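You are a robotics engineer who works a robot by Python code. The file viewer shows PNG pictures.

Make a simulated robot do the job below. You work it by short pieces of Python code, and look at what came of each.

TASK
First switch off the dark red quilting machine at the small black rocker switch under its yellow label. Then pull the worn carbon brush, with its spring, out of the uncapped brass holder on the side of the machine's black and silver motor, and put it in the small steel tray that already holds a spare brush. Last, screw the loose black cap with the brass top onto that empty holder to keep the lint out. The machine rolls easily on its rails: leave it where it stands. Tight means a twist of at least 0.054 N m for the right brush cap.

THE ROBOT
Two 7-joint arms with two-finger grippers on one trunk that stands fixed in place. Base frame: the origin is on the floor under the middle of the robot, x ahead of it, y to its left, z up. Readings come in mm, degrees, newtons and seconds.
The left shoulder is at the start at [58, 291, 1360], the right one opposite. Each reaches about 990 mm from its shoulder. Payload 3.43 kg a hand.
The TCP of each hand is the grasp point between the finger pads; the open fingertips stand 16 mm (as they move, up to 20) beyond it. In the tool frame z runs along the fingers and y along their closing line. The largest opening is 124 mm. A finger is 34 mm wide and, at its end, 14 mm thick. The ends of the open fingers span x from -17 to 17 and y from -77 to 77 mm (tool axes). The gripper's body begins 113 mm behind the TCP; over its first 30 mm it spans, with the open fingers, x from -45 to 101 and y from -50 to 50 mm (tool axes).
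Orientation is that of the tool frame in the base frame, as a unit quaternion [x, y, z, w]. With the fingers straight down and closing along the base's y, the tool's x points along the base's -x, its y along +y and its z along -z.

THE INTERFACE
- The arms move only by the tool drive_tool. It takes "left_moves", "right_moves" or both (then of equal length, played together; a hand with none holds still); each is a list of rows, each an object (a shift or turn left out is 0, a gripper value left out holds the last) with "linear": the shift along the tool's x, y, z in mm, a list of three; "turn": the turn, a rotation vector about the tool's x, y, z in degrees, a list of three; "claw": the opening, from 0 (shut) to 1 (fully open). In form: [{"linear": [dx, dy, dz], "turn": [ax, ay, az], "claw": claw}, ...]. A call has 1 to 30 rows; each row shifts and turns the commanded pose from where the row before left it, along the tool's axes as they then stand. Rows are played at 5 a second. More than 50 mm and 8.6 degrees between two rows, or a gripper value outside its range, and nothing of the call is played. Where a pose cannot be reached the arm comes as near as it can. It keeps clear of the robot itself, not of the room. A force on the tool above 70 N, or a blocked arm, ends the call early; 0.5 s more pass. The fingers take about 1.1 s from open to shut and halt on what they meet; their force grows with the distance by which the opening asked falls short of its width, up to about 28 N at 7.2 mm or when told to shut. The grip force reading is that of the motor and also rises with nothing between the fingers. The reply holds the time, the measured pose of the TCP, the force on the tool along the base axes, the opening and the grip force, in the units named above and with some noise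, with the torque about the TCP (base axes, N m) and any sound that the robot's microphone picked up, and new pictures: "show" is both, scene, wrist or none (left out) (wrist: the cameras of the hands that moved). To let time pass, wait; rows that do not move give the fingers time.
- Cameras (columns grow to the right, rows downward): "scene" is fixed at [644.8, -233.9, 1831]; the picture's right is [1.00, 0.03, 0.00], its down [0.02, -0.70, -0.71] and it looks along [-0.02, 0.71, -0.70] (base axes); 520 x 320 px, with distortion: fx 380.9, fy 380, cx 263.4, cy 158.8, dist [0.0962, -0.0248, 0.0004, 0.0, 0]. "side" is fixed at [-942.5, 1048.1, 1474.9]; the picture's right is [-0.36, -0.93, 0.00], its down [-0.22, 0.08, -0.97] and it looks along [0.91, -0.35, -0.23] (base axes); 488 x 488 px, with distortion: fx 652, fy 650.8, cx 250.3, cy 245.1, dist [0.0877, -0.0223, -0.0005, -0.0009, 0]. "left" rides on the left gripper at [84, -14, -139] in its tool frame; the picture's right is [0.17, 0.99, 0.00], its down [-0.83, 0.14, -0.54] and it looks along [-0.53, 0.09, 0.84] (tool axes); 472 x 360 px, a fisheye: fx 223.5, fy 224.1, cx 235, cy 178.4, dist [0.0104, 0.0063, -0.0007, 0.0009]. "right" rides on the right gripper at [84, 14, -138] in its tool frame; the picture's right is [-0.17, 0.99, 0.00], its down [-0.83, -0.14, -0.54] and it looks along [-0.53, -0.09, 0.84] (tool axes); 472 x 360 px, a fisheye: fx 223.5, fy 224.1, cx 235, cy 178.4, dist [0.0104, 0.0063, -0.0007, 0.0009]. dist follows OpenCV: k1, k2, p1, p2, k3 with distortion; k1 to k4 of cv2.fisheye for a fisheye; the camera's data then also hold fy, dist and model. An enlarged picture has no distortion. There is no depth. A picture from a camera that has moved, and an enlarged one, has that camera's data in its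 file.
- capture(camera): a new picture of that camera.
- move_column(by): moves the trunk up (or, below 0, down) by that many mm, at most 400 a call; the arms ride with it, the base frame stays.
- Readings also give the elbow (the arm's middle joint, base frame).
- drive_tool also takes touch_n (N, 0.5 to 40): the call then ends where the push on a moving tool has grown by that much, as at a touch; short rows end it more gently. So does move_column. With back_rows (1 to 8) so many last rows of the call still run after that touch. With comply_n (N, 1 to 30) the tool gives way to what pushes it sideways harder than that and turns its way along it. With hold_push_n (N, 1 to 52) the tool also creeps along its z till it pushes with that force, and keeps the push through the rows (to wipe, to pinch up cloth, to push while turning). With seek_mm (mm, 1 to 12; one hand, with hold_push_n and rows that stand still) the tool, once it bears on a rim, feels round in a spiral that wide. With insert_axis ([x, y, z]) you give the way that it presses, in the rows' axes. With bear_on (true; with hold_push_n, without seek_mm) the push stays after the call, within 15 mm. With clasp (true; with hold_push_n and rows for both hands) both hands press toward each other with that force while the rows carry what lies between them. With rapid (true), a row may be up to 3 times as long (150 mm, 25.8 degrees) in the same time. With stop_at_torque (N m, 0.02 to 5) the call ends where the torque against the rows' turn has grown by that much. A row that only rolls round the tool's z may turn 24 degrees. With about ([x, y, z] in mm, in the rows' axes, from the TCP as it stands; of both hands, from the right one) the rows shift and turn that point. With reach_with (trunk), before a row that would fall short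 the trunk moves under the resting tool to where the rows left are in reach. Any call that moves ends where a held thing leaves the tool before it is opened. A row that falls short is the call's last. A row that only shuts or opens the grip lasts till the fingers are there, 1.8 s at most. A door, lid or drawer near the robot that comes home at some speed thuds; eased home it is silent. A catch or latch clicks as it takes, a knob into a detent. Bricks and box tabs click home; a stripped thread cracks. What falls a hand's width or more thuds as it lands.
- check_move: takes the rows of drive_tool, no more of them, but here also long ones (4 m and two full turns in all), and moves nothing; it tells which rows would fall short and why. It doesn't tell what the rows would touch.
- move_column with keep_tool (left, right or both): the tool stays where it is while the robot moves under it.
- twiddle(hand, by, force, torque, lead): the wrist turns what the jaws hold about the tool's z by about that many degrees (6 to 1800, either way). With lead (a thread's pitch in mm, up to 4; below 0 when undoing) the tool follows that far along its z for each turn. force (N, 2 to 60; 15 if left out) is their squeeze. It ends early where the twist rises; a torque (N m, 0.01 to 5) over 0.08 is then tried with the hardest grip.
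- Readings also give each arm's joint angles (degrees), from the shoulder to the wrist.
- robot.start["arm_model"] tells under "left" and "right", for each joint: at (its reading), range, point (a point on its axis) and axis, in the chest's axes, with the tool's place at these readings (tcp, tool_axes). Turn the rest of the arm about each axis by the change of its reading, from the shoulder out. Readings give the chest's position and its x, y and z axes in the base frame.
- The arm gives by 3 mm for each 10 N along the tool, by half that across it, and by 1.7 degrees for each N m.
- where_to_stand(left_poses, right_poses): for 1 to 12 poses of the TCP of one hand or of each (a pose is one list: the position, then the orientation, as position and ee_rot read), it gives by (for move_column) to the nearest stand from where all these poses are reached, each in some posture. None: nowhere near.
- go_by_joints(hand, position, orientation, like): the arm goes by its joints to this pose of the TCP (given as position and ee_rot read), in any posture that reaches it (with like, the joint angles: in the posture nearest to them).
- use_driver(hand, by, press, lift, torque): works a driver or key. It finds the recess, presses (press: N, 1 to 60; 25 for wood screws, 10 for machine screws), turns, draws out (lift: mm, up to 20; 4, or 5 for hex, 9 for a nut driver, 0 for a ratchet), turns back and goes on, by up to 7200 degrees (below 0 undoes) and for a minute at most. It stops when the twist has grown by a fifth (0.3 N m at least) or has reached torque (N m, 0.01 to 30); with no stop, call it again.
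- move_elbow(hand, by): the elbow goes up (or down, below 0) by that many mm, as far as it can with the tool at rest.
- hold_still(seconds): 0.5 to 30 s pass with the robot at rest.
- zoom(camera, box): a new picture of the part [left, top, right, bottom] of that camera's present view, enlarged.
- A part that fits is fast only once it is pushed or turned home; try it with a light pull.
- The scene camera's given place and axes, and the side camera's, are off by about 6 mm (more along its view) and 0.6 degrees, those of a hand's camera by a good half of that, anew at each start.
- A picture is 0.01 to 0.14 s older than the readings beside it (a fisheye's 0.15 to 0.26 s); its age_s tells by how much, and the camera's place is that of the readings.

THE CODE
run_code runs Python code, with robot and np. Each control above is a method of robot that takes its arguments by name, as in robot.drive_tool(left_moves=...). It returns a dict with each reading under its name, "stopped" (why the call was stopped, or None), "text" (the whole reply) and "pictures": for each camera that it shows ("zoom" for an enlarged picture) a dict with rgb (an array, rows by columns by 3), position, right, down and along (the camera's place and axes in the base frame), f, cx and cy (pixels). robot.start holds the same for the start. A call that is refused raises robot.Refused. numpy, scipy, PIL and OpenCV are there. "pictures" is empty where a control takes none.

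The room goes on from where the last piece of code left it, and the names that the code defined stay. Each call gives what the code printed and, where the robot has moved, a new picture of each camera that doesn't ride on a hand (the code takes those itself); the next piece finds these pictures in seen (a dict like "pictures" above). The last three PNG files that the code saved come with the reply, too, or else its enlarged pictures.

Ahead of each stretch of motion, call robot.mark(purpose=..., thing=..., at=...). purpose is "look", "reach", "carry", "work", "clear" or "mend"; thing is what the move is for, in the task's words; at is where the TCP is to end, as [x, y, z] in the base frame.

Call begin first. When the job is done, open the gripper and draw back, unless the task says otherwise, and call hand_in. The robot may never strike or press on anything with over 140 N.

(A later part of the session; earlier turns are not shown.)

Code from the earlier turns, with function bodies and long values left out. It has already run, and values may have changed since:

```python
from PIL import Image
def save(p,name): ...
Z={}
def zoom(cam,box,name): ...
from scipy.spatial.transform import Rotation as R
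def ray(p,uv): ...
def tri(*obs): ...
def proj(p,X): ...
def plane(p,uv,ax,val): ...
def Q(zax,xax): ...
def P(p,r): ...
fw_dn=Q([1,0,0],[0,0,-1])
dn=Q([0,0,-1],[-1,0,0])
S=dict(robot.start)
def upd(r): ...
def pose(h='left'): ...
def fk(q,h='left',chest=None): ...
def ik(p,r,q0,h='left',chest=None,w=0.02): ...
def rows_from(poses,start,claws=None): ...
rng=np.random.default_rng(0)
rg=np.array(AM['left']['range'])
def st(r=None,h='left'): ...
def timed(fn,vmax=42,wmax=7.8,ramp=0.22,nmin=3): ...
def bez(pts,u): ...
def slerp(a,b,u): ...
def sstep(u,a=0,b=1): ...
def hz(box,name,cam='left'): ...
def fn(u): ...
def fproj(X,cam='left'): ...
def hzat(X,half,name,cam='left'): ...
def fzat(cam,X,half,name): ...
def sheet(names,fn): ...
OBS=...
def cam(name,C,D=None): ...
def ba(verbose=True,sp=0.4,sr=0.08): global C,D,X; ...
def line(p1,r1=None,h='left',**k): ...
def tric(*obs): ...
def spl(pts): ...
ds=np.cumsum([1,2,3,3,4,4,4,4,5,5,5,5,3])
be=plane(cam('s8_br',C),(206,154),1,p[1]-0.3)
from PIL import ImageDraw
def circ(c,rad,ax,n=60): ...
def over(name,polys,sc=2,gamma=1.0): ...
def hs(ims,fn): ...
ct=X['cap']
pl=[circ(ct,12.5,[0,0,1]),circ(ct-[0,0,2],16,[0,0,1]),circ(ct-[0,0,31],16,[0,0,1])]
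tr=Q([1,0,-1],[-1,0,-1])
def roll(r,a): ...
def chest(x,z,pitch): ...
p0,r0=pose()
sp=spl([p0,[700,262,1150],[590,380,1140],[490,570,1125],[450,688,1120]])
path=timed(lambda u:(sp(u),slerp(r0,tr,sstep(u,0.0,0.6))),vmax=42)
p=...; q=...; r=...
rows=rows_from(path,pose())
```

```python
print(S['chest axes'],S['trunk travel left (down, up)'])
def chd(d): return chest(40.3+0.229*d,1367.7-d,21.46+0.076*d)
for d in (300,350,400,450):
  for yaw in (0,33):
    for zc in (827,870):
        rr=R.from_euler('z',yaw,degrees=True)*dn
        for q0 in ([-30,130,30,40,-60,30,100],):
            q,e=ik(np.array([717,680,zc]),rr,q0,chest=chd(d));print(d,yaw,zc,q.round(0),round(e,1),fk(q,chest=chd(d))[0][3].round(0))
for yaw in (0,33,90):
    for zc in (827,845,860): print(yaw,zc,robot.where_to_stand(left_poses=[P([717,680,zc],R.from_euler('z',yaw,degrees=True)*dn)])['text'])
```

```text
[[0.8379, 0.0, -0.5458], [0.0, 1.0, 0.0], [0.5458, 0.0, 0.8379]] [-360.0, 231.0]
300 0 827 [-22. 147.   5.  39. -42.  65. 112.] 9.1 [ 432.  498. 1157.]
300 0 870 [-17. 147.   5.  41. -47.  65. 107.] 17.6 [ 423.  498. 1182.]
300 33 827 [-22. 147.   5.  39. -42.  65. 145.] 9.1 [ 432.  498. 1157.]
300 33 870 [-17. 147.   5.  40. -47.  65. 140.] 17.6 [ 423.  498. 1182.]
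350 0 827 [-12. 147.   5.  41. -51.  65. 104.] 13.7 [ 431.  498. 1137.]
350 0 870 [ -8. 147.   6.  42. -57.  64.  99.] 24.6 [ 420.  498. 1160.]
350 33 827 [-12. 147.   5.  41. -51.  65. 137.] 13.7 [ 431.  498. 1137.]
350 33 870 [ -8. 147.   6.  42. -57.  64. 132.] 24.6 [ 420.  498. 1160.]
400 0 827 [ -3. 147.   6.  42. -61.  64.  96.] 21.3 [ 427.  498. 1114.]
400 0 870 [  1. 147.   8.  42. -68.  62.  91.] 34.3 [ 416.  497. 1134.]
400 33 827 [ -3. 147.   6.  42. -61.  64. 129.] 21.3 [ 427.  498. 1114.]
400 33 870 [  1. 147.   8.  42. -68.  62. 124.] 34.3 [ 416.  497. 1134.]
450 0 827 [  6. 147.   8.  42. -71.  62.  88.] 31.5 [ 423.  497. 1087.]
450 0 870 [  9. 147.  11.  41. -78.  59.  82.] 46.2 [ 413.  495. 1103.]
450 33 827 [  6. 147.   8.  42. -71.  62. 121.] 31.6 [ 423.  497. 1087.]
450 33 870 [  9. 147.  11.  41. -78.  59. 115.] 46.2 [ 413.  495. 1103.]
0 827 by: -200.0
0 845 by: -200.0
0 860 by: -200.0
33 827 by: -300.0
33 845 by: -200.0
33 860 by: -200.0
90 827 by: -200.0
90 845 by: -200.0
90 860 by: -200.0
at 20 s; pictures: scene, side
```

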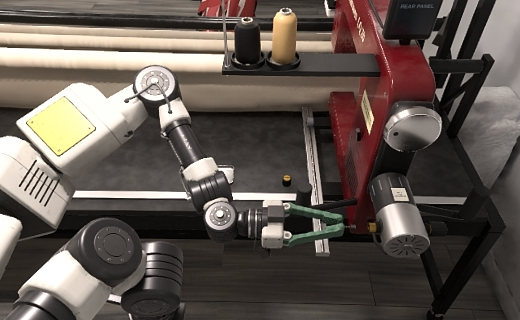

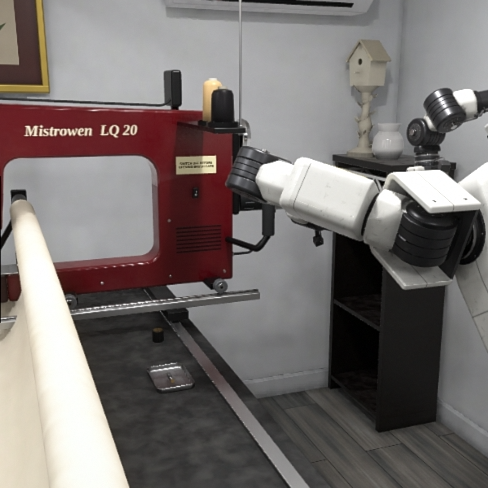

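```python
for d in (200,250,300,350,400):
    sols=[]
    for k in range(14):
        q,e=ik(np.array([717,680,827]),dn,rng.uniform(rg[:,0],rg[:,1]),chest=chd(d),w=0.002)
        if e<25: sols.append((round(e,1),q.round(0).tolist(),fk(q,chest=chd(d))[0][3].round(0).tolist()))
    print(d)
    for s in sorted(sols)[:6]: print('   ',s)
```

```text
200
    (np.float64(0.0), [-47.0, 147.0, -11.0, 24.0, 21.0, 70.0, 166.0], [423.0, 506.0, 1158.0])
    (np.float64(0.0), [-47.0, 147.0, -11.0, 24.0, 21.0, 70.0, 166.0], [423.0, 506.0, 1158.0])
    (np.float64(0.0), [-47.0, 147.0, -11.0, 24.0, 21.0, 70.0, 166.0], [423.0, 506.0, 1158.0])
    (np.float64(0.0), [103.0, 30.0, 12.0, 29.0, 4.0, -99.0, -35.0], [417.0, 488.0, 1051.0])
    (np.float64(0.0), [109.0, 34.0, 11.0, 16.0, -30.0, -92.0, -6.0], [413.0, 512.0, 1092.0])
    (np.float64(21.0), [134.0, 31.0, 147.0, 27.0, 54.0, 54.0, -165.0], [425.0, 502.0, 1172.0])
250
    (np.float64(0.0), [-45.0, 144.0, -12.0, 12.0, 47.0, 77.0, -171.0], [420.0, 525.0, 1099.0])
    (np.float64(0.0), [127.0, 28.0, 3.0, 2.0, 45.0, -88.0, -74.0], [453.0, 474.0, 1114.0])
    (np.float64(7.6), [-32.0, 147.0, 4.0, 37.0, -31.0, 65.0, 121.0], [431.0, 499.0, 1173.0])
    (np.float64(7.6), [-32.0, 147.0, 4.0, 37.0, -31.0, 65.0, 121.0], [431.0, 499.0, 1173.0])
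    (np.float64(7.6), [-32.0, 147.0, 4.0, 37.0, -31.0, 65.0, 121.0], [431.0, 499.0, 1173.0])
    (np.float64(7.6), [-32.0, 147.0, 4.0, 37.0, -31.0, 65.0, 121.0], [431.0, 499.0, 1173.0])
300
    (np.float64(0.0), [-31.0, 145.0, -21.0, 21.0, 54.0, 75.0, -166.0], [428.0, 523.0, 1103.0])
    (np.float64(0.0), [111.0, 31.0, 9.0, 44.0, 9.0, -114.0, -40.0], [435.0, 496.0, 955.0])
    (np.float64(0.0), [111.0, 31.0, 11.0, 44.0, 3.0, -114.0, -36.0], [435.0, 496.0, 954.0])
    (np.float64(0.0), [112.0, 32.0, 3.0, 42.0, 21.0, -115.0, -51.0], [437.0, 496.0, 962.0])
    (np.float64(0.0), [117.0, 32.0, 26.0, 33.0, -43.0, -114.0, 3.0], [437.0, 507.0, 988.0])
    (np.float64(7.9), [-25.0, 147.0, -20.0, 33.0, 30.0, 73.0, 172.0], [431.0, 510.0, 1137.0])
350
    (np.float64(0.0), [-18.0, 147.0, -27.0, 30.0, 52.0, 75.0, -169.0], [432.0, 514.0, 1106.0])
    (np.float64(0.0), [134.0, 31.0, -20.0, 16.0, 61.0, -115.0, -88.0], [470.0, 480.0, 1011.0])
    (np.float64(0.0), [134.0, 31.0, -20.0, 16.0, 61.0, -115.0, -88.0], [470.0, 480.0, 1011.0])
    (np.float64(0.0), [134.0, 31.0, -20.0, 16.0, 61.0, -115.0, -88.0], [470.0, 480.0, 1011.0])
    (np.float64(6.6), [165.0, 30.0, 147.0, 37.0, 52.0, 69.0, -170.0], [433.0, 501.0, 1126.0])
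    (np.float64(13.7), [-12.0, 147.0, 5.0, 41.0, -51.0, 65.0, 104.0], [431.0, 498.0, 1137.0])
400
    (np.float64(0.0), [-22.0, 141.0, -1.0, 7.0, 63.0, 101.0, -156.0], [438.0, 536.0, 1002.0])
    (np.float64(0.0), [-8.0, 147.0, -27.0, 32.0, 52.0, 79.0, -170.0], [430.0, 513.0, 1087.0])
    (np.float64(0.0), [-8.0, 147.0, -27.0, 32.0, 52.0, 79.0, -170.0], [430.0, 513.0, 1087.0])
    (np.float64(0.0), [-8.0, 147.0, -27.0, 32.0, 52.0, 79.0, -170.0], [430.0, 513.0, 1087.0])
    (np.float64(0.0), [147.0, 30.0, -25.0, 7.0, 63.0, -115.0, -92.0], [481.0, 470.0, 1014.0])
    (np.float64(12.6), [170.0, 33.0, 147.0, 28.0, 69.0, 74.0, -154.0], [433.0, 516.0, 1076.0])
at 20 s; pictures: none, as the robot has not moved
```

```python
def sim(path,q=None,ch=None,every=2):
    q=S['left_joint angles'] if q is None else q
    for i,(p,r) in enumerate(path):
        q,e=ik(p,r,q,chest=ch);a=fk(q,chest=ch)[0]
        if i%every==0 or i==len(path)-1: print('  ',np.round(p,0),'wr',a[5].round(0),'el',a[3].round(0),q.round(0),round(e,1))
    return q
p0,r0=pose();cands={}
for yaw in (0,25):
    trr=R.from_euler('z',yaw,degrees=True)*tr
    sp=spl([p0,[705,260,1145],[600,380,1105],[505,570,1060],[455,686,1045]])
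    path=timed(lambda u:(sp(u),slerp(r0,trr,sstep(u,0.1,1.0))),vmax=42)
    print(yaw);q=sim(path)
    cands[yaw]=rows_from(path,pose());print(robot.check_move(left_moves=cands[yaw])['text'])
    for d in (200,260,325):
        q,e=ik(path[-1][0]-[0,0,d-155],trr,q,chest=chd(d));print(d,q.round(0),round(e,1))
```

```text
0
   [ 790.  250. 1154.] wr [ 545.  252. 1153.] el [ 379.  531. 1294.] [-35. 138.  51. 114.  16. -66. 103.] 0.0
   [ 751.  252. 1151.] wr [ 506.  254. 1150.] el [ 372.  532. 1314.] [-31. 138.  42. 121.  27. -71.  97.] 0.0
   [ 681.  271. 1139.] wr [ 436.  273. 1146.] el [ 374.  554. 1218.] [-50. 133.  52. 133.  84. -71.  33.] 0.2
   [ 630.  332. 1119.] wr [ 388.  333. 1151.] el [ 283.  617. 1281.] [-26. 120.  28. 142.  55. -67.  64.] 0.1
   [ 588.  399. 1100.] wr [ 358.  404. 1167.] el [ 153.  652. 1320.] [ 20. 110.  -3. 144.   1. -52. 109.] 6.1
   [ 551.  469. 1081.] wr [ 331.  469. 1189.] el [  88.  620. 1402.] [ 42. 124. -31. 143.   1. -34. 118.] 0.0
   [ 518.  541. 1065.] wr [ 319.  542. 1208.] el [  51.  593. 1438.] [ 49. 132. -44. 136.   1. -15. 118.] 0.0
   [ 485.  615. 1053.] wr [ 304.  615. 1219.] el [  34.  581. 1449.] [ 51. 135. -52. 127.   1.   1. 116.] 0.0
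   [ 462.  668. 1047.] wr [ 289.  668. 1219.] el [  27.  582. 1446.] [ 52. 135. -58. 120.   2.   9. 112.] 0.0
   [ 455.  686. 1045.] wr [ 282.  686. 1218.] el [  24.  584. 1442.] [ 53. 134. -60. 118.   3.  12. 111.] 0.0
left hand would fall short: row 9 (row 9: joint 4 at its end (1 is at the shoulder); short by 41.0 mm and 5.0 degrees; another posture of the arm reaches the last pose; with reach_with the robot looks for a place from which the rows are in reach)
200 [ 56. 136. -62. 118.   5.  12. 111.] 0.0
260 [ 60. 138. -64. 119.   8.  13. 111.] 0.0
325 [ 65. 140. -67. 120.  11.  13. 110.] 0.0
25
   [ 790.  250. 1154.] wr [ 545.  252. 1153.] el [ 379.  531. 1294.] [-35. 138.  51. 114.  16. -66. 103.] 0.0
   [ 751.  252. 1151.] wr [ 506.  254. 1150.] el [ 372.  532. 1314.] [-31. 138.  42. 121.  27. -71.  97.] 0.0
   [ 681.  271. 1139.] wr [ 436.  270. 1146.] el [ 367.  557. 1152.] [-65. 132.  72. 133.  84. -70.  20.] 0.3
   [ 630.  332. 1119.] wr [ 389.  320. 1152.] el [ 310.  606. 1156.] [-66. 121.  70. 143.  84. -72.  20.] 3.6
   [ 588.  399. 1100.] wr [ 370.  372. 1167.] el [ 232.  566. 1433.] [  9. 134.   0. 144.   0. -65. 139.] 15.3
   [ 551.  469. 1081.] wr [ 349.  427. 1192.] el [ 185.  526. 1493.] [ 21. 144. -18. 144.   0. -48. 150.] 13.4
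   [ 518.  541. 1065.] wr [ 329.  478. 1208.] el [ 144.  517. 1510.] [ 29. 146. -31. 142.  -1. -35. 151.] 0.0
   [ 485.  615. 1053.] wr [ 319.  544. 1219.] el [ 114.  522. 1510.] [ 34. 146. -41. 136.  -1. -22. 147.] 0.0
   [ 462.  668. 1047.] wr [ 305.  595. 1219.] el [  95.  534. 1501.] [ 37. 144. -49. 130.   1. -14. 142.] 0.0
   [ 455.  686. 1045.] wr [ 298.  613. 1218.] el [  88.  539. 1497.] [ 38. 143. -52. 128.   2. -12. 140.] 0.0
left hand would fall short: row 7 (row 7: joint 1, 5 at its end (1 is at the shoulder); short by 40.0 mm and 4.0 degrees; another posture of the arm reaches the last pose; with reach_with the robot looks for a place from which the rows are in reach)
200 [ 42. 145. -54. 129.   4. -12. 139.] 0.0
260 [ 47. 146. -57. 130.   7. -12. 138.] 0.0
325 [ 53. 147. -60. 131.   8. -12. 136.] 0.0
at 20 s; pictures: scene, side
```

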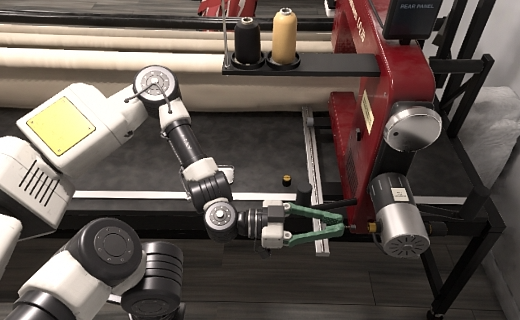

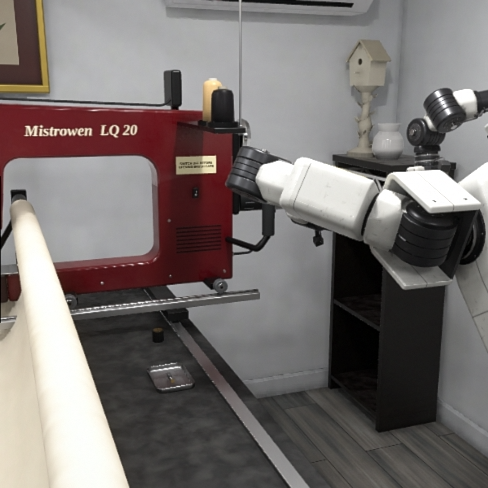

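```python
p0,r0=pose()
sp=spl([p0,[768,285,1198],[752,351,1210],[722,450,1195],[600,610,1115],[455,686,1045]])
path=timed(lambda u:(sp(u),slerp(r0,tr,sstep(u,0.35,1.0))),vmax=42)
q=sim(path,every=1);rows=rows_from(path,pose());print(robot.check_move(left_moves=rows)['text'])
```

```text
[ 793.  251. 1158.] wr [ 548.  253. 1157.] el [ 378.  533. 1293.] [-35. 137.  53. 114.  14. -66. 104.] 0.0
   [ 787.  257. 1169.] wr [ 542.  259. 1169.] el [ 369.  543. 1295.] [-35. 135.  54. 115.  11. -66. 105.] 0.0
   [ 777.  269. 1186.] wr [ 532.  271. 1186.] el [ 353.  558. 1297.] [-33. 132.  57. 117.   6. -65. 106.] 0.0
   [ 765.  295. 1201.] wr [ 520.  296. 1201.] el [ 328.  581. 1298.] [-31. 127.  57. 120.   3. -62. 107.] 0.0
   [ 756.  333. 1209.] wr [ 511.  335. 1208.] el [ 295.  606. 1290.] [-29. 121.  56. 121.   3. -58. 104.] 0.0
   [ 746.  372. 1209.] wr [ 501.  374. 1208.] el [ 262.  629. 1276.] [-27. 115.  55. 122.   5. -52. 100.] 0.0
   [ 736.  411. 1203.] wr [ 491.  413. 1203.] el [ 228.  647. 1258.] [-27. 108.  54. 122.   7. -47.  95.] 0.0
   [ 722.  449. 1195.] wr [ 478.  451. 1195.] el [ 193.  661. 1239.] [-26. 102.  53. 122.   7. -41.  92.] 0.0
   [ 705.  484. 1185.] wr [ 460.  486. 1194.] el [ 156.  670. 1220.] [-24.  96.  54. 122.   2. -36.  92.] 0.0
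   [ 685.  517. 1171.] wr [ 441.  518. 1197.] el [ 122.  675. 1200.] [-22.  89.  56. 122.  -9. -31.  94.] 0.0
   [ 662.  547. 1155.] wr [ 422.  548. 1203.] el [  94.  676. 1183.] [-20.  84.  60. 121. -21. -25.  96.] 0.0
   [ 638.  575. 1139.] wr [ 404.  576. 1212.] el [  75.  674. 1170.] [-19.  81.  65. 120. -33. -20.  98.] 0.0
   [ 611.  601. 1122.] wr [ 388.  601. 1221.] el [  62.  673. 1163.] [-18.  78.  70. 118. -45. -15.  99.] 0.0
   [ 582.  624. 1105.] wr [ 372.  624. 1231.] el [  55.  672. 1160.] [-18.  77.  74. 116. -56. -10.  99.] 0.0
   [ 551.  644. 1089.] wr [ 355.  644. 1236.] el [  47.  671. 1156.] [-18.  76.  78. 114. -65.  -7.  98.] 0.0
   [ 518.  661. 1073.] wr [ 334.  661. 1235.] el [  35.  668. 1150.] [-18.  74.  81. 113. -72.  -4.  96.] 0.0
   [ 491.  673. 1061.] wr [ 314.  673. 1230.] el [  21.  664. 1141.] [-19.  71.  83. 113. -76.  -3.  93.] 0.0
   [ 471.  681. 1052.] wr [ 297.  681. 1224.] el [   8.  660. 1132.] [-19.  69.  85. 113. -78.  -2.  91.] 0.0
   [ 459.  685. 1047.] wr [ 286.  685. 1220.] el [  -1.  657. 1126.] [-19.  67.  85. 113. -78.  -2.  90.] 0.0
   [ 455.  686. 1045.] wr [ 282.  686. 1218.] el [  -4.  655. 1124.] [-19.  66.  86. 113. -79.  -2.  89.] 0.0
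every row is in reach
at 20 s; pictures: scene, side
```

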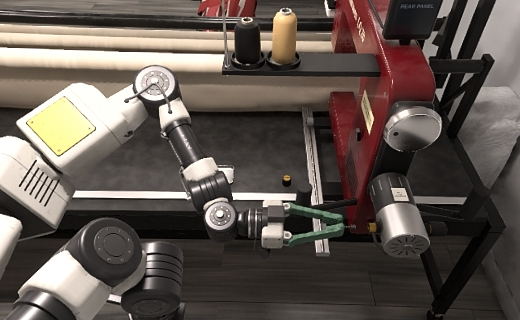

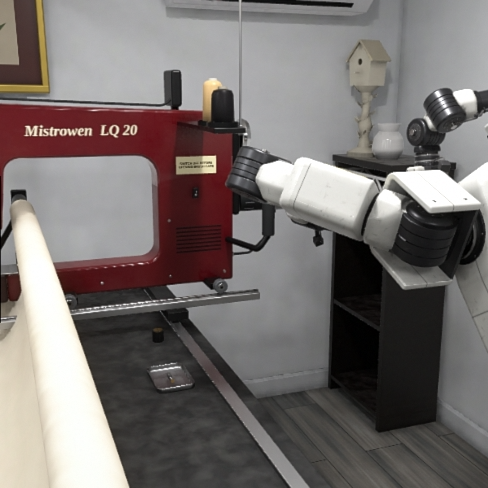

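```python
robot.mark(purpose='carry',thing='worn carbon brush, to the small steel tray',at=[455,686,843])
st(robot.drive_tool(left_moves=rows))
p,r=pose()
hzat(p+r.apply([5,0,25]),45,'l9_br');hzat([458,708,810],60,'l9_tray');hzat(X['cap'],30,'l9_cap')
sheet(['l9_br','l9_tray','l9_cap'],'a.png')
print(proj(cam('l9_cap',C),X['cap']),proj(cam('l9_tray',C),X['spare']))
q=S['left_joint angles']
for d in (200,260,325):
    q,e=ik(p-[0,0,d-155],r,q,chest=chd(d));print(d,q.round(0),round(e,1),fk(q,chest=chd(d))[0][3].round(0))
```

```text
t 24.1 stopped None | p [ 453.8  686.3 1043.1] z [0.704, 0.0, -0.71] x [-0.71, -0.006, -0.704]
  F [0.4, -0.5, 0.2] M [0.01, 0.01, 0.01] gap 7.8 grip 27.2
  q [-31.1, 66.1, 90.4, 114.3, -71.5, 0.2, 90.7] elbow [-22.5, 656.4, 1148.0] chest [75.3, -0.5, 1218.3]
  > left joints allow a turn about the tool's z of: [260.0, -80.0]
[252.74 263.17] [249.62   3.32]
200 [-30.  65.  93. 115. -72.   1.  91.] 0.0 [ -20.  654. 1104.]
260 [-28.  63.  96. 116. -71.   3.  91.] 0.0 [ -21.  649. 1046.]
325 [-26.  61.  98. 117. -71.   4.  91.] 0.0 [-22. 644. 984.]
at 24 s; pictures: scene, side, a.png
```

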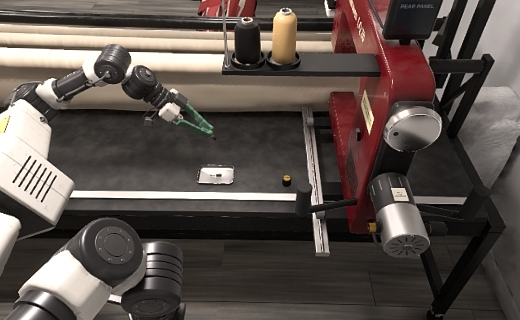

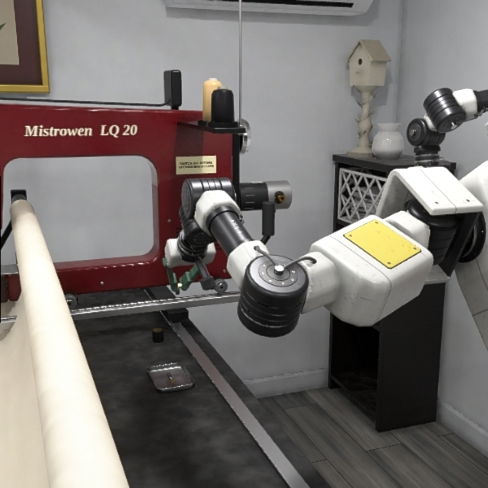

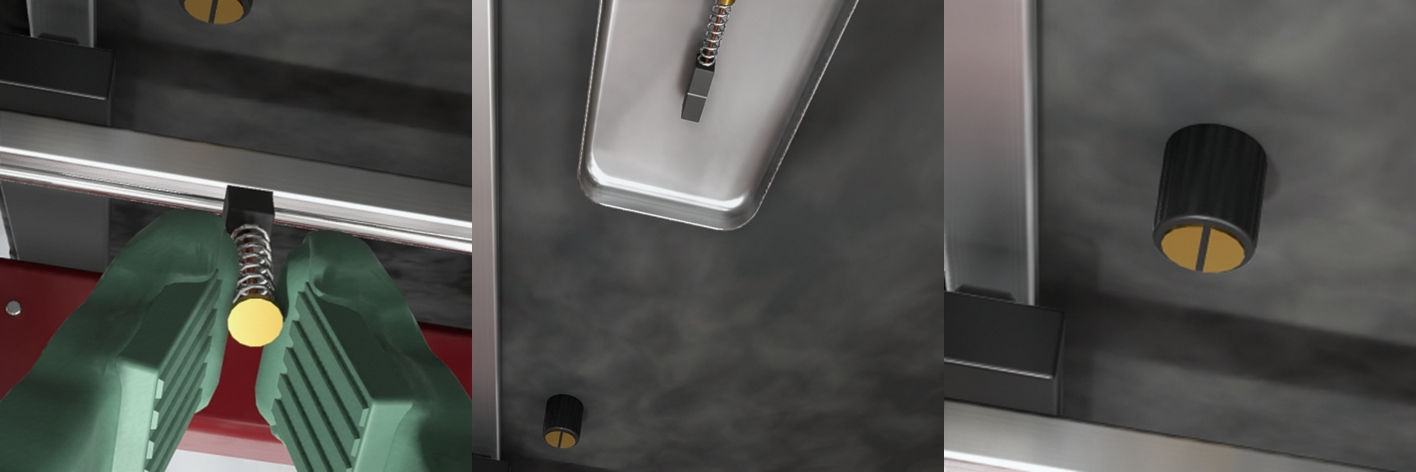

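```python
OBS['cap'].append(('l9_cap',(259.5,248.5)));OBS['screw']=OBS['screw']
st(robot.move_column(by=-155));print(S['chest axes'],S['right_position'])
p,r=pose()
hzat([480,700,810],60,'l10_tray');hzat(X['cap'],30,'l10_cap');fzat('scene',[460,700,830],45,'s10_tray');fzat('side',[460,700,830],40,'d10_tray')
sheet(['l10_tray','l10_cap'],'a.png');sheet(['s10_tray','d10_tray'],'b.png')
ba(sp=0.5,sr=0.15)
print(proj(cam('l10_cap',C),X['cap']),proj(cam('l10_tray',C),X['spare']))
for n in ['s10_tray','d10_tray']: print(n,proj(cam(n,C),p+r.apply([4.5,0,42.5])))
```

```text
t 26.5 stopped None | p [453.3 687.2 889.2] z [0.707, -0.003, -0.707] x [-0.707, -0.003, -0.707]
  F [0.0, 0.7, 0.7] M [0.0, -0.03, -0.01] gap 7.8 grip 27.2
  q [-8.9, 61.6, 87.0, 115.9, -83.2, -1.1, 87.7] elbow [8.2, 645.9, 949.6] chest [108.6, -0.5, 1067.8]
[[0.764, 0.0001, -0.6452], [0.0, 1.0, 0.0002], [0.6452, -0.0001, 0.764]] [453.0, 10.2, 971.9]
cost 24.467857487568196 {'s': array([ 0.55, -1.49,  4.06, -0.21, -0.23, -0.7 ]), 'd': array([-1.29, -0.9 , -4.61, -0.28,  0.  ,  0.13]), 'l': array([ 2.73, -2.24, -0.85,  0.15,  0.04,  0.11]), 'r': array([ 0.65, -0.71, -5.83, -0.02, -0.3 , -0.1 ])} [[-0.76  0.02 -0.2 ]
 [-0.65  0.1  -0.81]]
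O [ 876.05  520.36 1177.42] +- [1.2 0.7 1.2]
screw [ 886.13  599.94 1100.28] +- [1.3 0.8 1.2]
tip [ 843.97  250.6  1149.4 ] +- [1.2 0.6 1.1]
hold [ 865.1   250.62 1150.48] +- [1.2 0.6 1.1]
cap [716.75 679.85 833.42] +- [1.7 1.1 1.4]
spare [438.87 710.09 809.39] +- [1.8 1.2 1.4]
labTL [ 887.13  574.92 1284.61] +- [1.4 1.  1.3]
labBL [ 886.62  574.8  1234.9 ] +- [1.4 0.9 1.3]
labBR [ 886.95  454.83 1234.98] +- [1.3 0.8 1.3]
handle [ 733.72  350.82 1164.03] +- [1.2 0.7 1.1]
[255.42 247.73] [310.63 193.06]
s10_tray [264.76 145.97]
d10_tray [262.51 149.45]
at 27 s; pictures: scene, side, a.png, b.png
```

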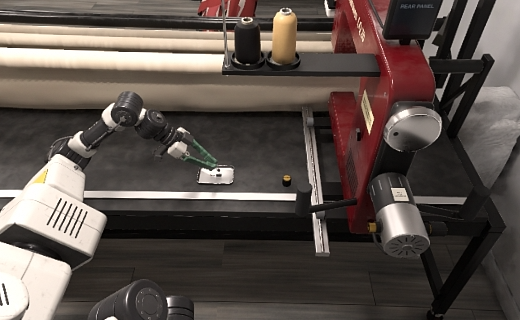

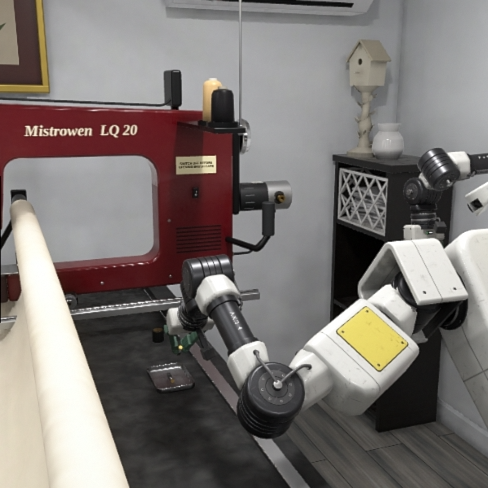

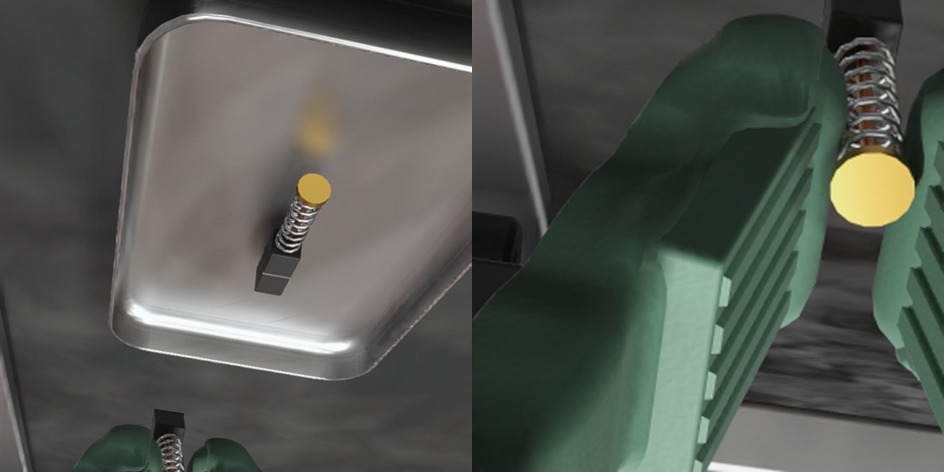

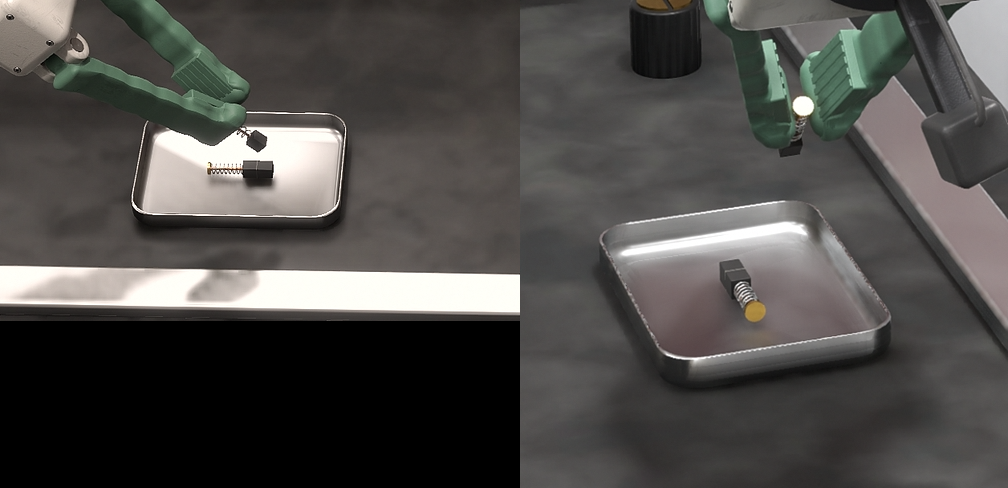

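```python
OBS['spare'].append(('l10_tray',(314.5,189)))
ba(sp=0.7,sr=0.15);print({k:v.round(2) for k,v in D.items()})
p0,r0=pose()
path=line([453,688,842],tr,vmax=12);q=sim(path)
def cap_path(p0,r0,rc,pc):
    sp=spl([p0,p0+[5,0,35],[600,683,905],pc+[-28,-5,58],pc+[-6,-1,25],pc])
    return timed(lambda u:(sp(u),slerp(r0,rc,sstep(u,0.05,1.0))),vmax=42)
for yaw in (0,-57):
  for tilt in (0,3,6,10):
    rc=R.from_euler('z',yaw,degrees=True)*R.from_euler('y',-tilt,degrees=True)*dn
    pc=np.array([716.8,680,812])-rc.apply([0,0,15])
    pp=path[-1:]+cap_path(path[-1][0],tr,rc,pc)
    print(yaw,tilt,len(pp),robot.check_move(left_moves=rows_from(pp,pose()))['text'])
```

```text
cost 22.347992535494445 {'s': array([ 0.71, -1.96,  3.98, -0.2 , -0.2 , -0.68]), 'd': array([-2.6 , -0.08, -5.15, -0.28, -0.01,  0.12]), 'l': array([ 2.77, -2.36, -1.1 ,  0.12,  0.11,  0.1 ]), 'r': array([ 0.67, -0.69, -5.42, -0.02, -0.26, -0.11])} [[-0.63  0.02 -0.18]
 [-0.54  0.1  -0.78]]
O [ 875.84  520.52 1177.04] +- [1.2 0.7 1.2]
screw [ 885.87  600.22 1099.83] +- [1.3 0.8 1.2]
tip [ 843.79  250.6  1148.97] +- [1.2 0.6 1.2]
hold [ 864.93  250.64 1150.03] +- [1.3 0.6 1.2]
cap [716.23 680.25 832.93] +- [1.7 0.9 1.4]
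spare [438.13 710.59 808.79] +- [1.7 0.9 1.3]
labTL [ 886.98  575.14 1284.27] +- [1.4 1.  1.3]
labBL [ 886.44  575.03 1234.53] +- [1.4 0.9 1.3]
labBR [ 886.79  454.96 1234.6 ] +- [1.3 0.9 1.3]
handle [ 733.46  350.93 1163.61] +- [1.2 0.7 1.1]
{'l0': array([-0.15, -0.26,  0.09,  0.02,  0.05, -0.06]), 'l1': array([-0.03,  0.15, -0.41,  0.06,  0.17,  0.  ]), 'l10': array([ 0.15, -0.11,  0.14, -0.01, -0.03, -0.02]), 'l2': array([-0.77,  0.22,  0.02, -0.05, -0.04, -0.04]), 'l5': array([-0.12, -0.18,  0.46,  0.02, -0.1 , -0.02]), 'l6': array([ 0.47, -0.16, -1.05,  0.  ,  0.18, -0.05]), 'l8': array([ 0.1 ,  0.57, -0.36, -0.04,  0.07,  0.09]), 'l9': array([ 0.35, -0.11,  0.59, -0.02, -0.27, -0.04]), 'r2': array([ 0.03, -0.07,  0.55,  0.01, -0.09,  0.04])}
   [453. 687. 885.] wr [ 280.  688. 1058.] el [  6. 643. 950.] [ -9.  61.  86. 116. -82.  -1.  87.] 0.0
   [453. 688. 866.] wr [ 280.  688. 1039.] el [ -1. 638. 941.] [ -9.  59.  83. 116. -80.  -3.  85.] 0.0
   [453. 688. 846.] wr [ 280.  688. 1019.] el [ -7. 633. 933.] [ -9.  58.  80. 116. -77.  -4.  83.] 0.0
   [453. 688. 842.] wr [ 280.  688. 1015.] el [ -8. 632. 931.] [ -9.  57.  80. 116. -77.  -4.  83.] 0.0
0 0 12 left hand would fall short: row 6, 7, 8, 9, 10 (row 6: joint 1, 5 at its end (1 is at the shoulder); short by 17.0 mm and 3.0 degrees; another posture of the arm reaches the last pose; with reach_with the robot looks for a place from which the rows are in reach)
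0 3 12 left hand would fall short: row 6, 7, 8, 9, 10 (row 6: joint 1, 5 at its end (1 is at the shoulder); short by 11.0 mm and 2.0 degrees; another posture of the arm reaches the last pose; with reach_with the robot looks for a place from which the rows are in reach)
0 6 12 left hand would fall short: row 6, 7, 8, 9, 10 (row 6: joint 5 at its end (1 is at the shoulder); short by 6.0 mm and 1.0 degrees; another posture of the arm reaches the last pose; with reach_with the robot looks for a place from which the rows are in reach)
0 10 12 every row is in reach
-57 0 15 left hand would fall short: row 7, 8, 9, 10, 11, 12, 13 (row 7: joint 5 at its end (1 is at the shoulder); short by 17.0 mm and 4.0 degrees; another posture of the arm reaches the last pose; with reach_with the robot looks for a place from which the rows are in reach)
-57 3 15 left hand would fall short: row 7, 8, 9, 10, 11, 12 (row 7: joint 5 at its end (1 is at the shoulder); short by 13.0 mm and 3.0 degrees; another posture of the arm reaches the last pose; with reach_with the robot looks for a place from which the rows are in reach)
-57 6 15 left hand would fall short: row 7, 8, 9, 10, 11, 12 (row 7: joint 5 at its end (1 is at the shoulder); short by 8.0 mm and 2.0 degrees; another posture of the arm reaches the last pose; with reach_with the robot looks for a place from which the rows are in reach)
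-57 10 14 every row is in reach
at 27 s; pictures: scene, side
```

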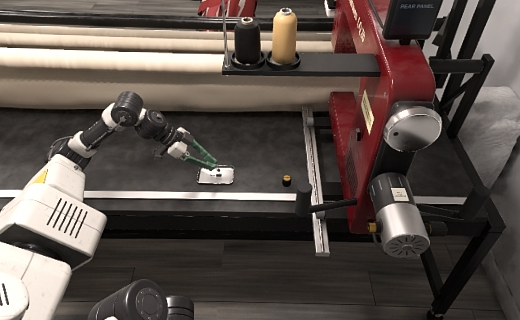

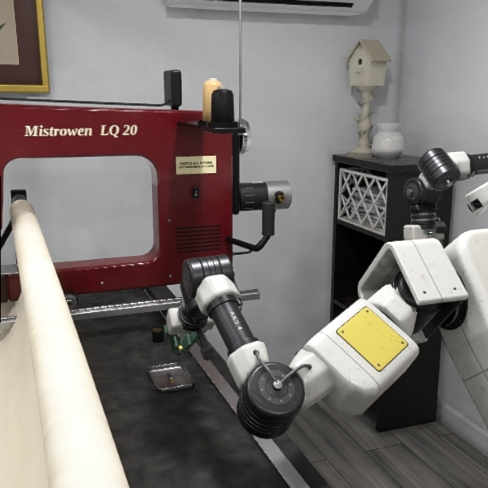

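```python
p0,r0=pose();tgt=np.array([453,688.5,840.5])
fr=np.cumsum([3,5,5,5,5,5,5,4,3,2,1.5,1.2,1,1,1,1]);fr/=fr[-1]
st(robot.drive_tool(left_moves=rows_from([(p0+(tgt-p0)*f,slerp(r0,tr,f)) for f in fr],pose()),touch_n=2.5))
p,r=pose()
hzat(p+r.apply([5,0,30]),60,'l11_tray');fzat('scene',[460,700,830],45,'s11_tray');fzat('side',[460,700,830],40,'d11_tray')
sheet(['l11_tray','s11_tray','d11_tray'],'a.png')
```

```text
t 30.1 stopped None | p [453.5 686.5 841. ] z [0.707, -0.003, -0.707] x [-0.707, -0.003, -0.707]
  F [0.5, 0.2, -0.5] M [-0.01, 0.0, 0.02] gap 7.8 grip 28.2
  q [-21.5, 58.3, 84.0, 117.0, -68.0, -1.2, 84.9] elbow [-27.9, 634.9, 964.6] chest [110.6, 0.6, 1066.2]
  > left joints allow a turn about the tool's z of: [260.0, -90.0]
at 30 s; pictures: scene, side, a.png
```

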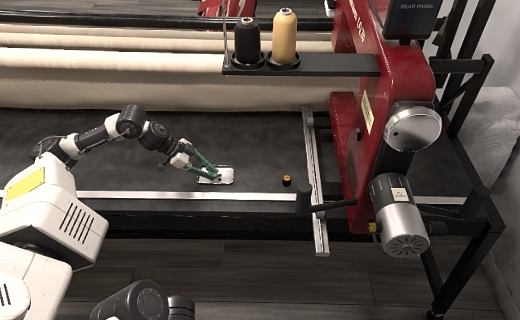

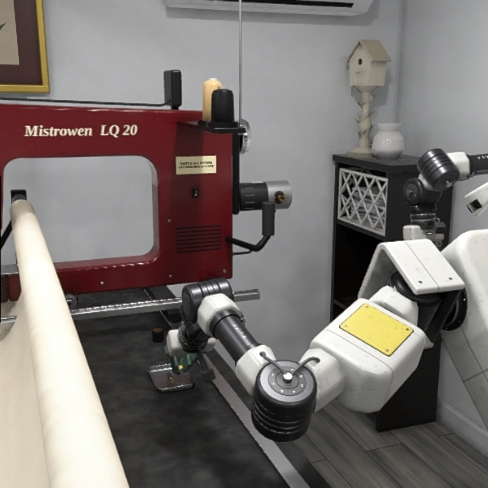

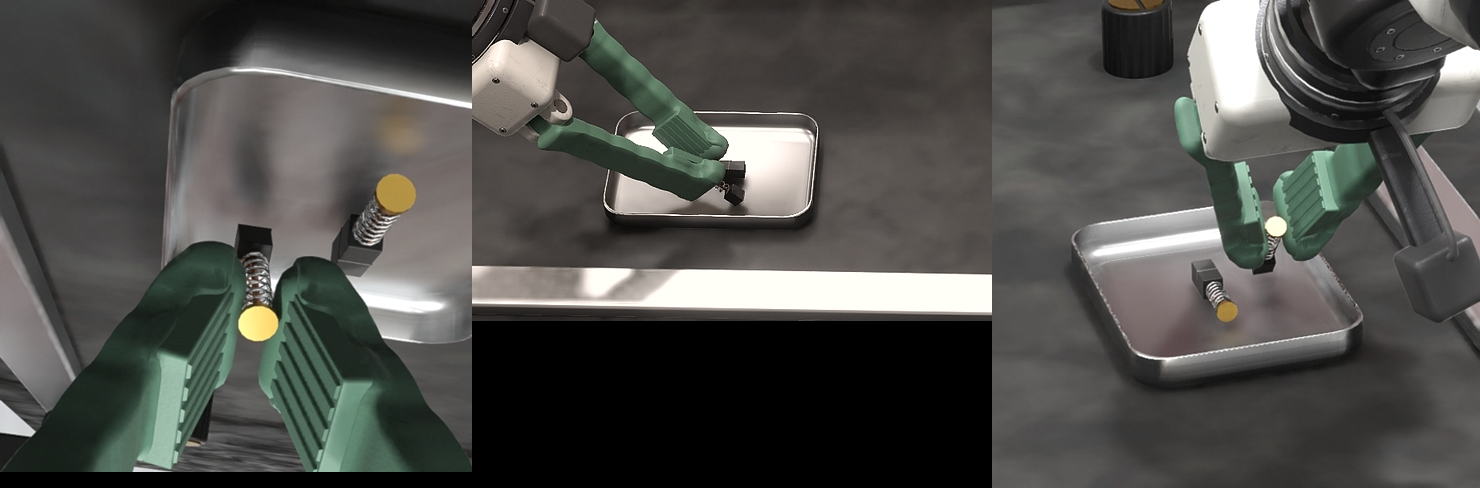

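```python
print(tric(('s11_tray',(262,194)),('d11_tray',(272,264))))
robot.mark(purpose='clear',thing='worn carbon brush in the steel tray',at=pose()[0].tolist())
st(robot.drive_tool(left_moves=[{'claw':0.14}]))
p,r=pose()
hzat(p+r.apply([15,0,30]),60,'l12_tray');fzat('scene',[460,700,830],45,'s12_tray');fzat('side',[460,700,830],40,'d12_tray')
sheet(['l12_tray','s12_tray','d12_tray'],'a.png')
```

```text
(array([473.8 , 687.24, 810.43]), [1.3, 1.3])
t 30.6 stopped None | p [453.4 686.4 841. ] z [0.707, -0.003, -0.707] x [-0.707, -0.003, -0.707]
  F [-0.2, -0.2, -0.3] M [0.02, -0.02, 0.05] gap 16.9 grip 0.0
  q [-21.5, 58.3, 84.0, 117.0, -68.0, -1.2, 84.9] elbow [-27.9, 634.9, 964.6] chest [110.5, 0.6, 1066.2]
  > left joints allow a turn about the tool's z of: [260.0, -90.0]
at 31 s; pictures: scene, side, a.png
```

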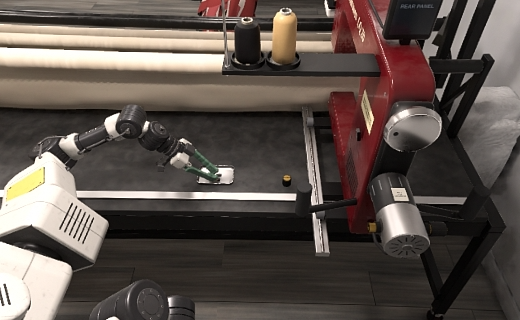

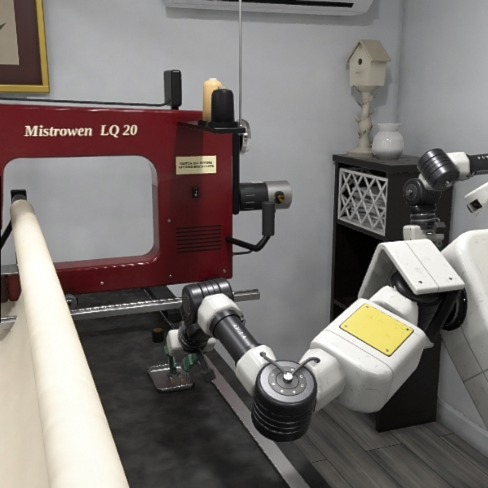

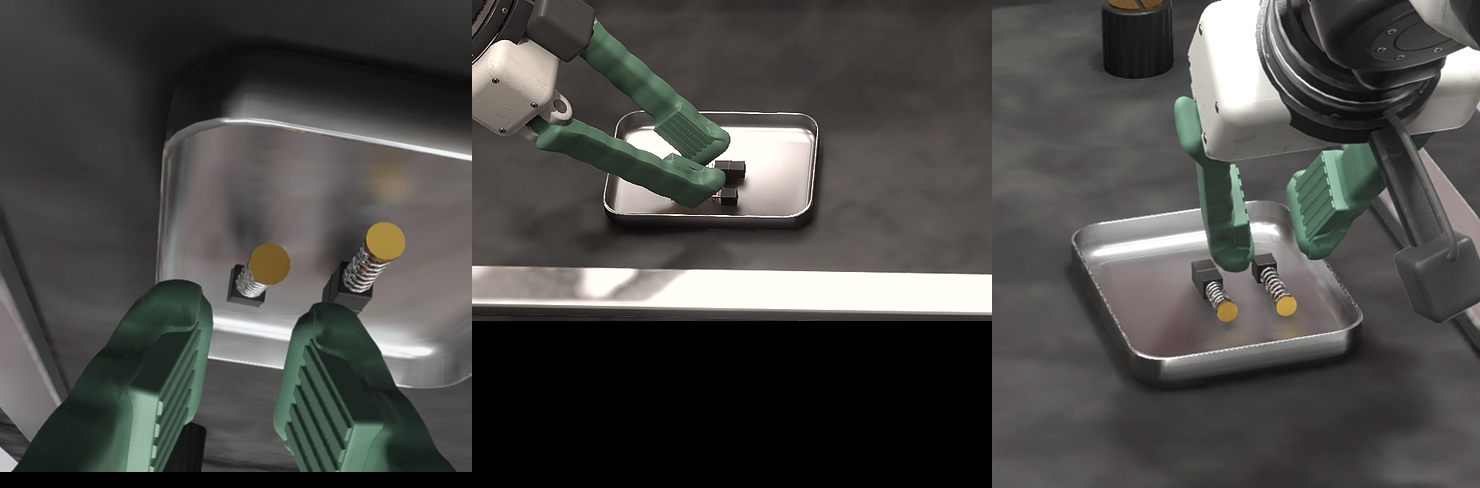

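```python
p0,r0=pose()
def tl(t,yaw=0): return R.from_euler('z',yaw,degrees=True)*R.from_euler('y',-t,degrees=True)*dn
pre=np.array([676,680.2,842])
sp=spl([p0,p0+[22,0,24],[575,683,868],pre])
pathA=timed(lambda u:(sp(u),slerp(r0,tl(9),u)),vmax=30)
for tilt in (0,1,2,4):
    pc=np.array([716.3,680.2,811])-tl(tilt).apply([0,0,15])
    pathB=timed(lambda u:(pre+(pc-pre)*u,slerp(tl(9),tl(tilt),u)),vmax=10,wmax=2)
    print(tilt,len(pathA),len(pathB),robot.check_move(left_moves=rows_from(pathA+pathB,pose()))['text'])
    if tilt==0: q=sim(pathA+pathB,every=1)
for k in range(12):
    q,e=ik(np.array([716.3,680.2,826]),dn,np.array([-22,140,5,39,0,65,112])+rng.normal(0,1,7)*[10,3,20,10,40,5,30],w=0.002);print(q.round(0),round(e,1))
```

```text
0 11 6 left hand would fall short: row 16 (row 16: joint 2 at its end (1 is at the shoulder); short by 5.0 mm and 1.0 degrees; another posture of the arm reaches the last pose; with reach_with the robot looks for a place from which the rows are in reach)
   [457. 686. 846.] wr [ 286.  687. 1021.] el [-21. 639. 972.] [-22.  59.  85. 117. -69.  -1.  86.] 0.0
   [467. 686. 860.] wr [ 303.  687. 1042.] el [  0. 651. 987.] [-23.  64.  87. 115. -73.  -1.  89.] 0.0
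   [492. 686. 866.] wr [ 344.  687. 1061.] el [  44.  667. 1012.] [-24.  71.  88. 111. -77.  -1.  92.] 0.0
   [519. 685. 867.] wr [ 386.  686. 1073.] el [  87.  675. 1034.] [-25.  79.  88. 105. -80.  -1.  94.] 0.0
   [547. 684. 868.] wr [ 428.  685. 1082.] el [ 131.  678. 1054.] [-26.  86.  87.  99. -82.  -1.  95.] 0.0
   [575. 683. 868.] wr [ 472.  683. 1090.] el [ 176.  674. 1073.] [-24.  93.  83.  91. -84.  -0.  95.] 0.0
   [603. 682. 866.] wr [ 516.  682. 1095.] el [ 221.  663. 1098.] [-20. 101.  74.  83. -84.   3.  94.] 0.0
   [630. 681. 859.] wr [ 560.  682. 1094.] el [ 268.  645. 1118.] [-22. 109.  71.  72. -84.   6.  91.] 0.0
   [655. 681. 850.] wr [ 602.  681. 1090.] el [ 316.  619. 1131.] [-24. 118.  68.  61. -84.  10.  88.] 0.0
   [671. 680. 844.] wr [ 629.  680. 1085.] el [ 350.  595. 1136.] [-26. 124.  65.  51. -84.  14.  84.] 0.0
   [676. 680. 842.] wr [ 638.  680. 1084.] el [ 362.  585. 1137.] [-27. 126.  63.  48. -84.  16.  83.] 0.0
   [679. 680. 841.] wr [ 644.  680. 1083.] el [ 372.  577. 1138.] [-27. 128.  62.  45. -84.  18.  82.] 0.0
   [688. 680. 837.] wr [ 660.  680. 1081.] el [ 400.  550. 1137.] [-29. 134.  56.  36. -84.  25.  78.] 0.0
   [696. 680. 834.] wr [ 677.  680. 1078.] el [ 432.  514. 1131.] [-31. 142.  39.  27. -80.  42.  77.] 0.0
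   [705. 680. 831.] wr [ 694.  680. 1075.] el [ 448.  493. 1123.] [-32. 147.  21.  25. -70.  60.  85.] 0.0
   [713. 680. 827.] wr [ 706.  681. 1072.] el [ 434.  498. 1158.] [-25. 147.   6.  39. -44.  64. 110.] 2.8
   [716. 680. 826.] wr [ 707.  681. 1070.] el [ 435.  499. 1157.] [-25. 147.   5.  40. -43.  64. 111.] 7.2
1 11 6 every row is in reach
2 11 6 every row is in reach
4 11 6 every row is in reach
[-25. 147.   5.  40. -43.  64. 111.] 7.2
[-25. 147.   5.  40. -43.  64. 111.] 7.2
[-25. 147.   5.  40. -43.  64. 111.] 7.2
[-25. 147.   5.  40. -43.  64. 111.] 7.2
[-25. 147.   5.  40. -43.  64. 111.] 7.2
[-25. 147.   5.  40. -43.  64. 111.] 7.2
[-25. 147.   5.  40. -43.  64. 111.] 7.2
[-29. 147. -20.  34.  31.  73. 172.] 9.2
[-25. 147.   5.  40. -43.  64. 111.] 7.2
[-25. 147.   5.  40. -43.  64. 111.] 7.2
[-25. 147.   5.  40. -43.  64. 111.] 7.2
[-25. 147.   5.  40. -43.  64. 111.] 7.2
at 31 s; pictures: scene, side
```

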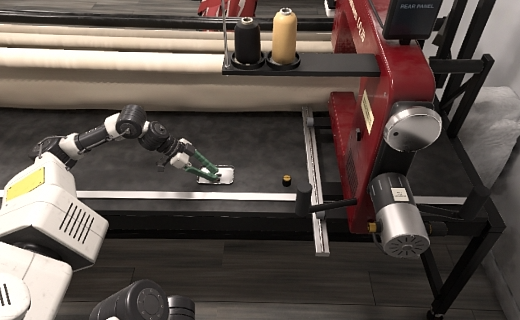

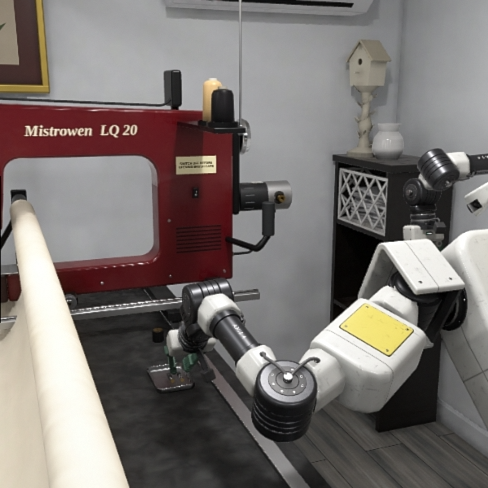

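```python
robot.mark(purpose='reach',thing='loose black cap with the brass top',at=[715.5,680.2,826])
st(robot.drive_tool(left_moves=rows_from(pathA,pose(),[None,None,None,0.25,0.35,0.47]+[None]*(len(pathA)-6))))
hzat(X['cap']-[0,0,10],55,'l13_cap');fzat('scene',[700,680,835],40,'s13_cap');fzat('side',[700,680,835],35,'d13_cap')
sheet(['l13_cap','s13_cap','d13_cap'],'a.png')
for n in ['l13_cap','s13_cap','d13_cap']: print(n,proj(cam(n,C),X['cap']))
```

```text
t 34.5 stopped None | p [676.7 683.  842.7] z [0.152, 0.006, -0.988] x [-0.988, -0.002, -0.152]
  F [-0.8, 0.2, -0.3] M [-0.03, -0.01, 0.01] gap 58.4 grip 0.1
  q [-16.9, 129.7, 37.1, 54.4, -70.4, 31.3, 92.5] elbow [356.6, 577.0, 1171.4] chest [110.4, 0.6, 1066.4]
  > left joints allow a turn about the tool's z of: [310.0, -90.0]
l13_cap [252.1  273.56]
s13_cap [265.43 159.49]
d13_cap [235.04 228.36]
at 34 s; pictures: scene, side, a.png
```

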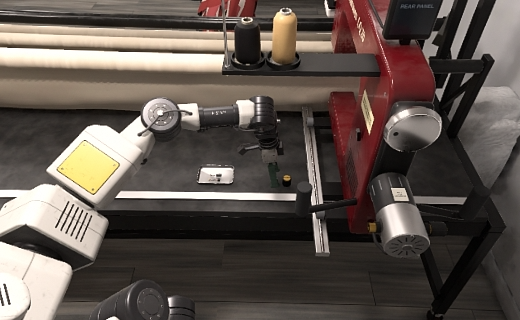

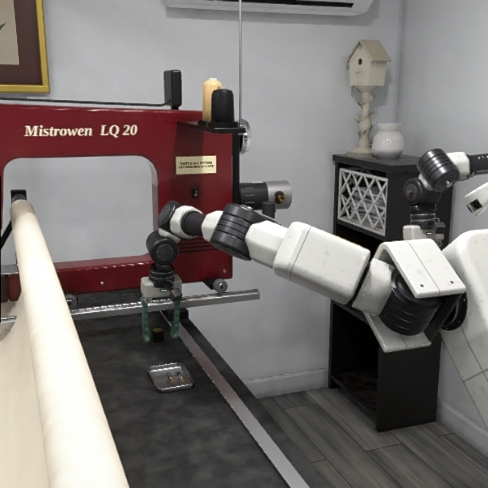

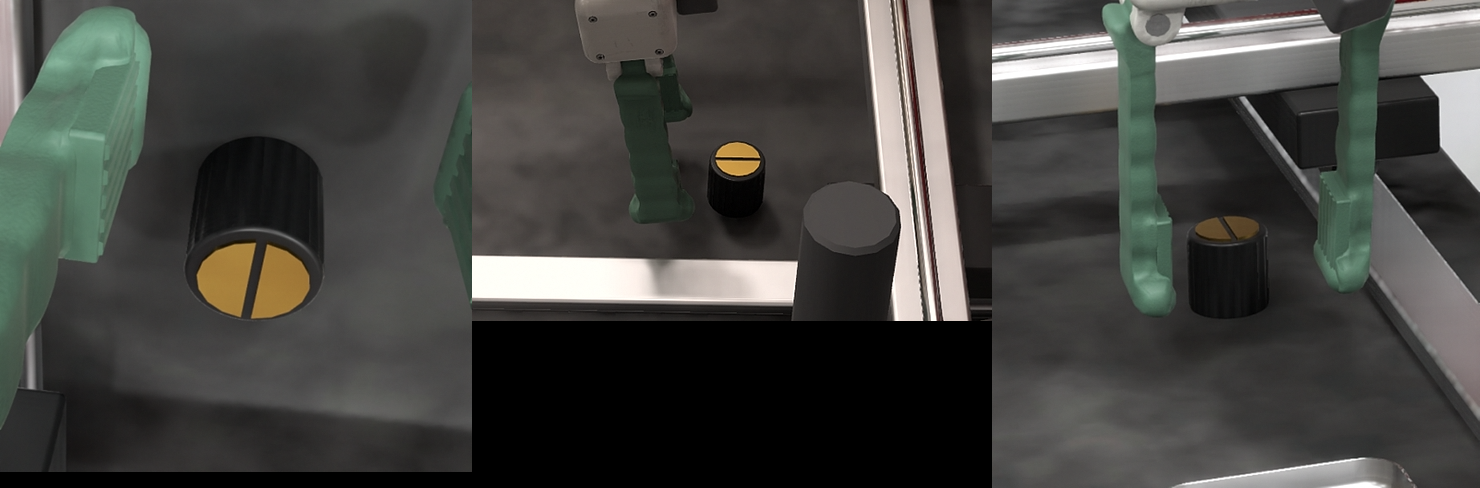

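```python
OBS['cap'].append(('l13_cap',(254,280)))
ba(sp=0.7,sr=0.15,verbose=False);print(X['cap'],X['hold'],C['l'],D['l13'])
print('direct',tri((cam('l13_cap',C),(254,280)),(cam('s13_cap',C),(265.5,159))))
p0,r0=pose();rc=tl(3)
pc=np.array([X['cap'][0]+0.3,X['cap'][1],812])-rc.apply([0,0,14]);print(pc)
pathB=timed(lambda u:(p0+(pc-p0)*u,slerp(r0,rc,u)),vmax=8,wmax=2)
rows=rows_from(pathB,pose());t=robot.check_move(left_moves=rows)['text'];print(t)
if t.startswith('every'):
    st(robot.drive_tool(left_moves=rows))
    hzat(X['cap']-[0,0,10],55,'l14_cap');fzat('scene',[710,680,835],30,'s14_cap');fzat('side',[700,680,835],30,'d14_cap')
    sheet(['l14_cap','s14_cap','d14_cap'],'a.png')
    for n in ['l14_cap','s14_cap','d14_cap']: print(n,proj(cam(n,C),X['cap']))
```

```text
[717.25 680.6  833.02] [ 865.56  250.72 1150.28] [ 2.84 -2.38 -0.52  0.1   0.03  0.1 ] [-0.18 -0.19 -0.22 -0.02  0.05 -0.02]
direct (array([717.4 , 680.8 , 833.33]), [0.1, 0.1])
[716.82 680.6  825.98]
every row is in reach
t 36.3 stopped None | p [716.8 679.1 822.8] z [0.05, -0.006, -0.999] x [-0.999, 0.002, -0.05]
  F [1.2, -0.4, -0.6] M [0.01, -0.02, 0.01] gap 58.4 grip 0.0
  q [-30.4, 146.6, 16.0, 30.3, -59.5, 61.7, 95.5] elbow [443.8, 493.9, 1131.6] chest [110.7, 0.5, 1066.1]
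  > left joints allow a turn about the tool's z of: [300.0, -80.0]
l14_cap [248.3  287.27]
s14_cap [241.68 154.52]
d14_cap [233.42 225.26]
at 36 s; pictures: scene, side, a.png
```

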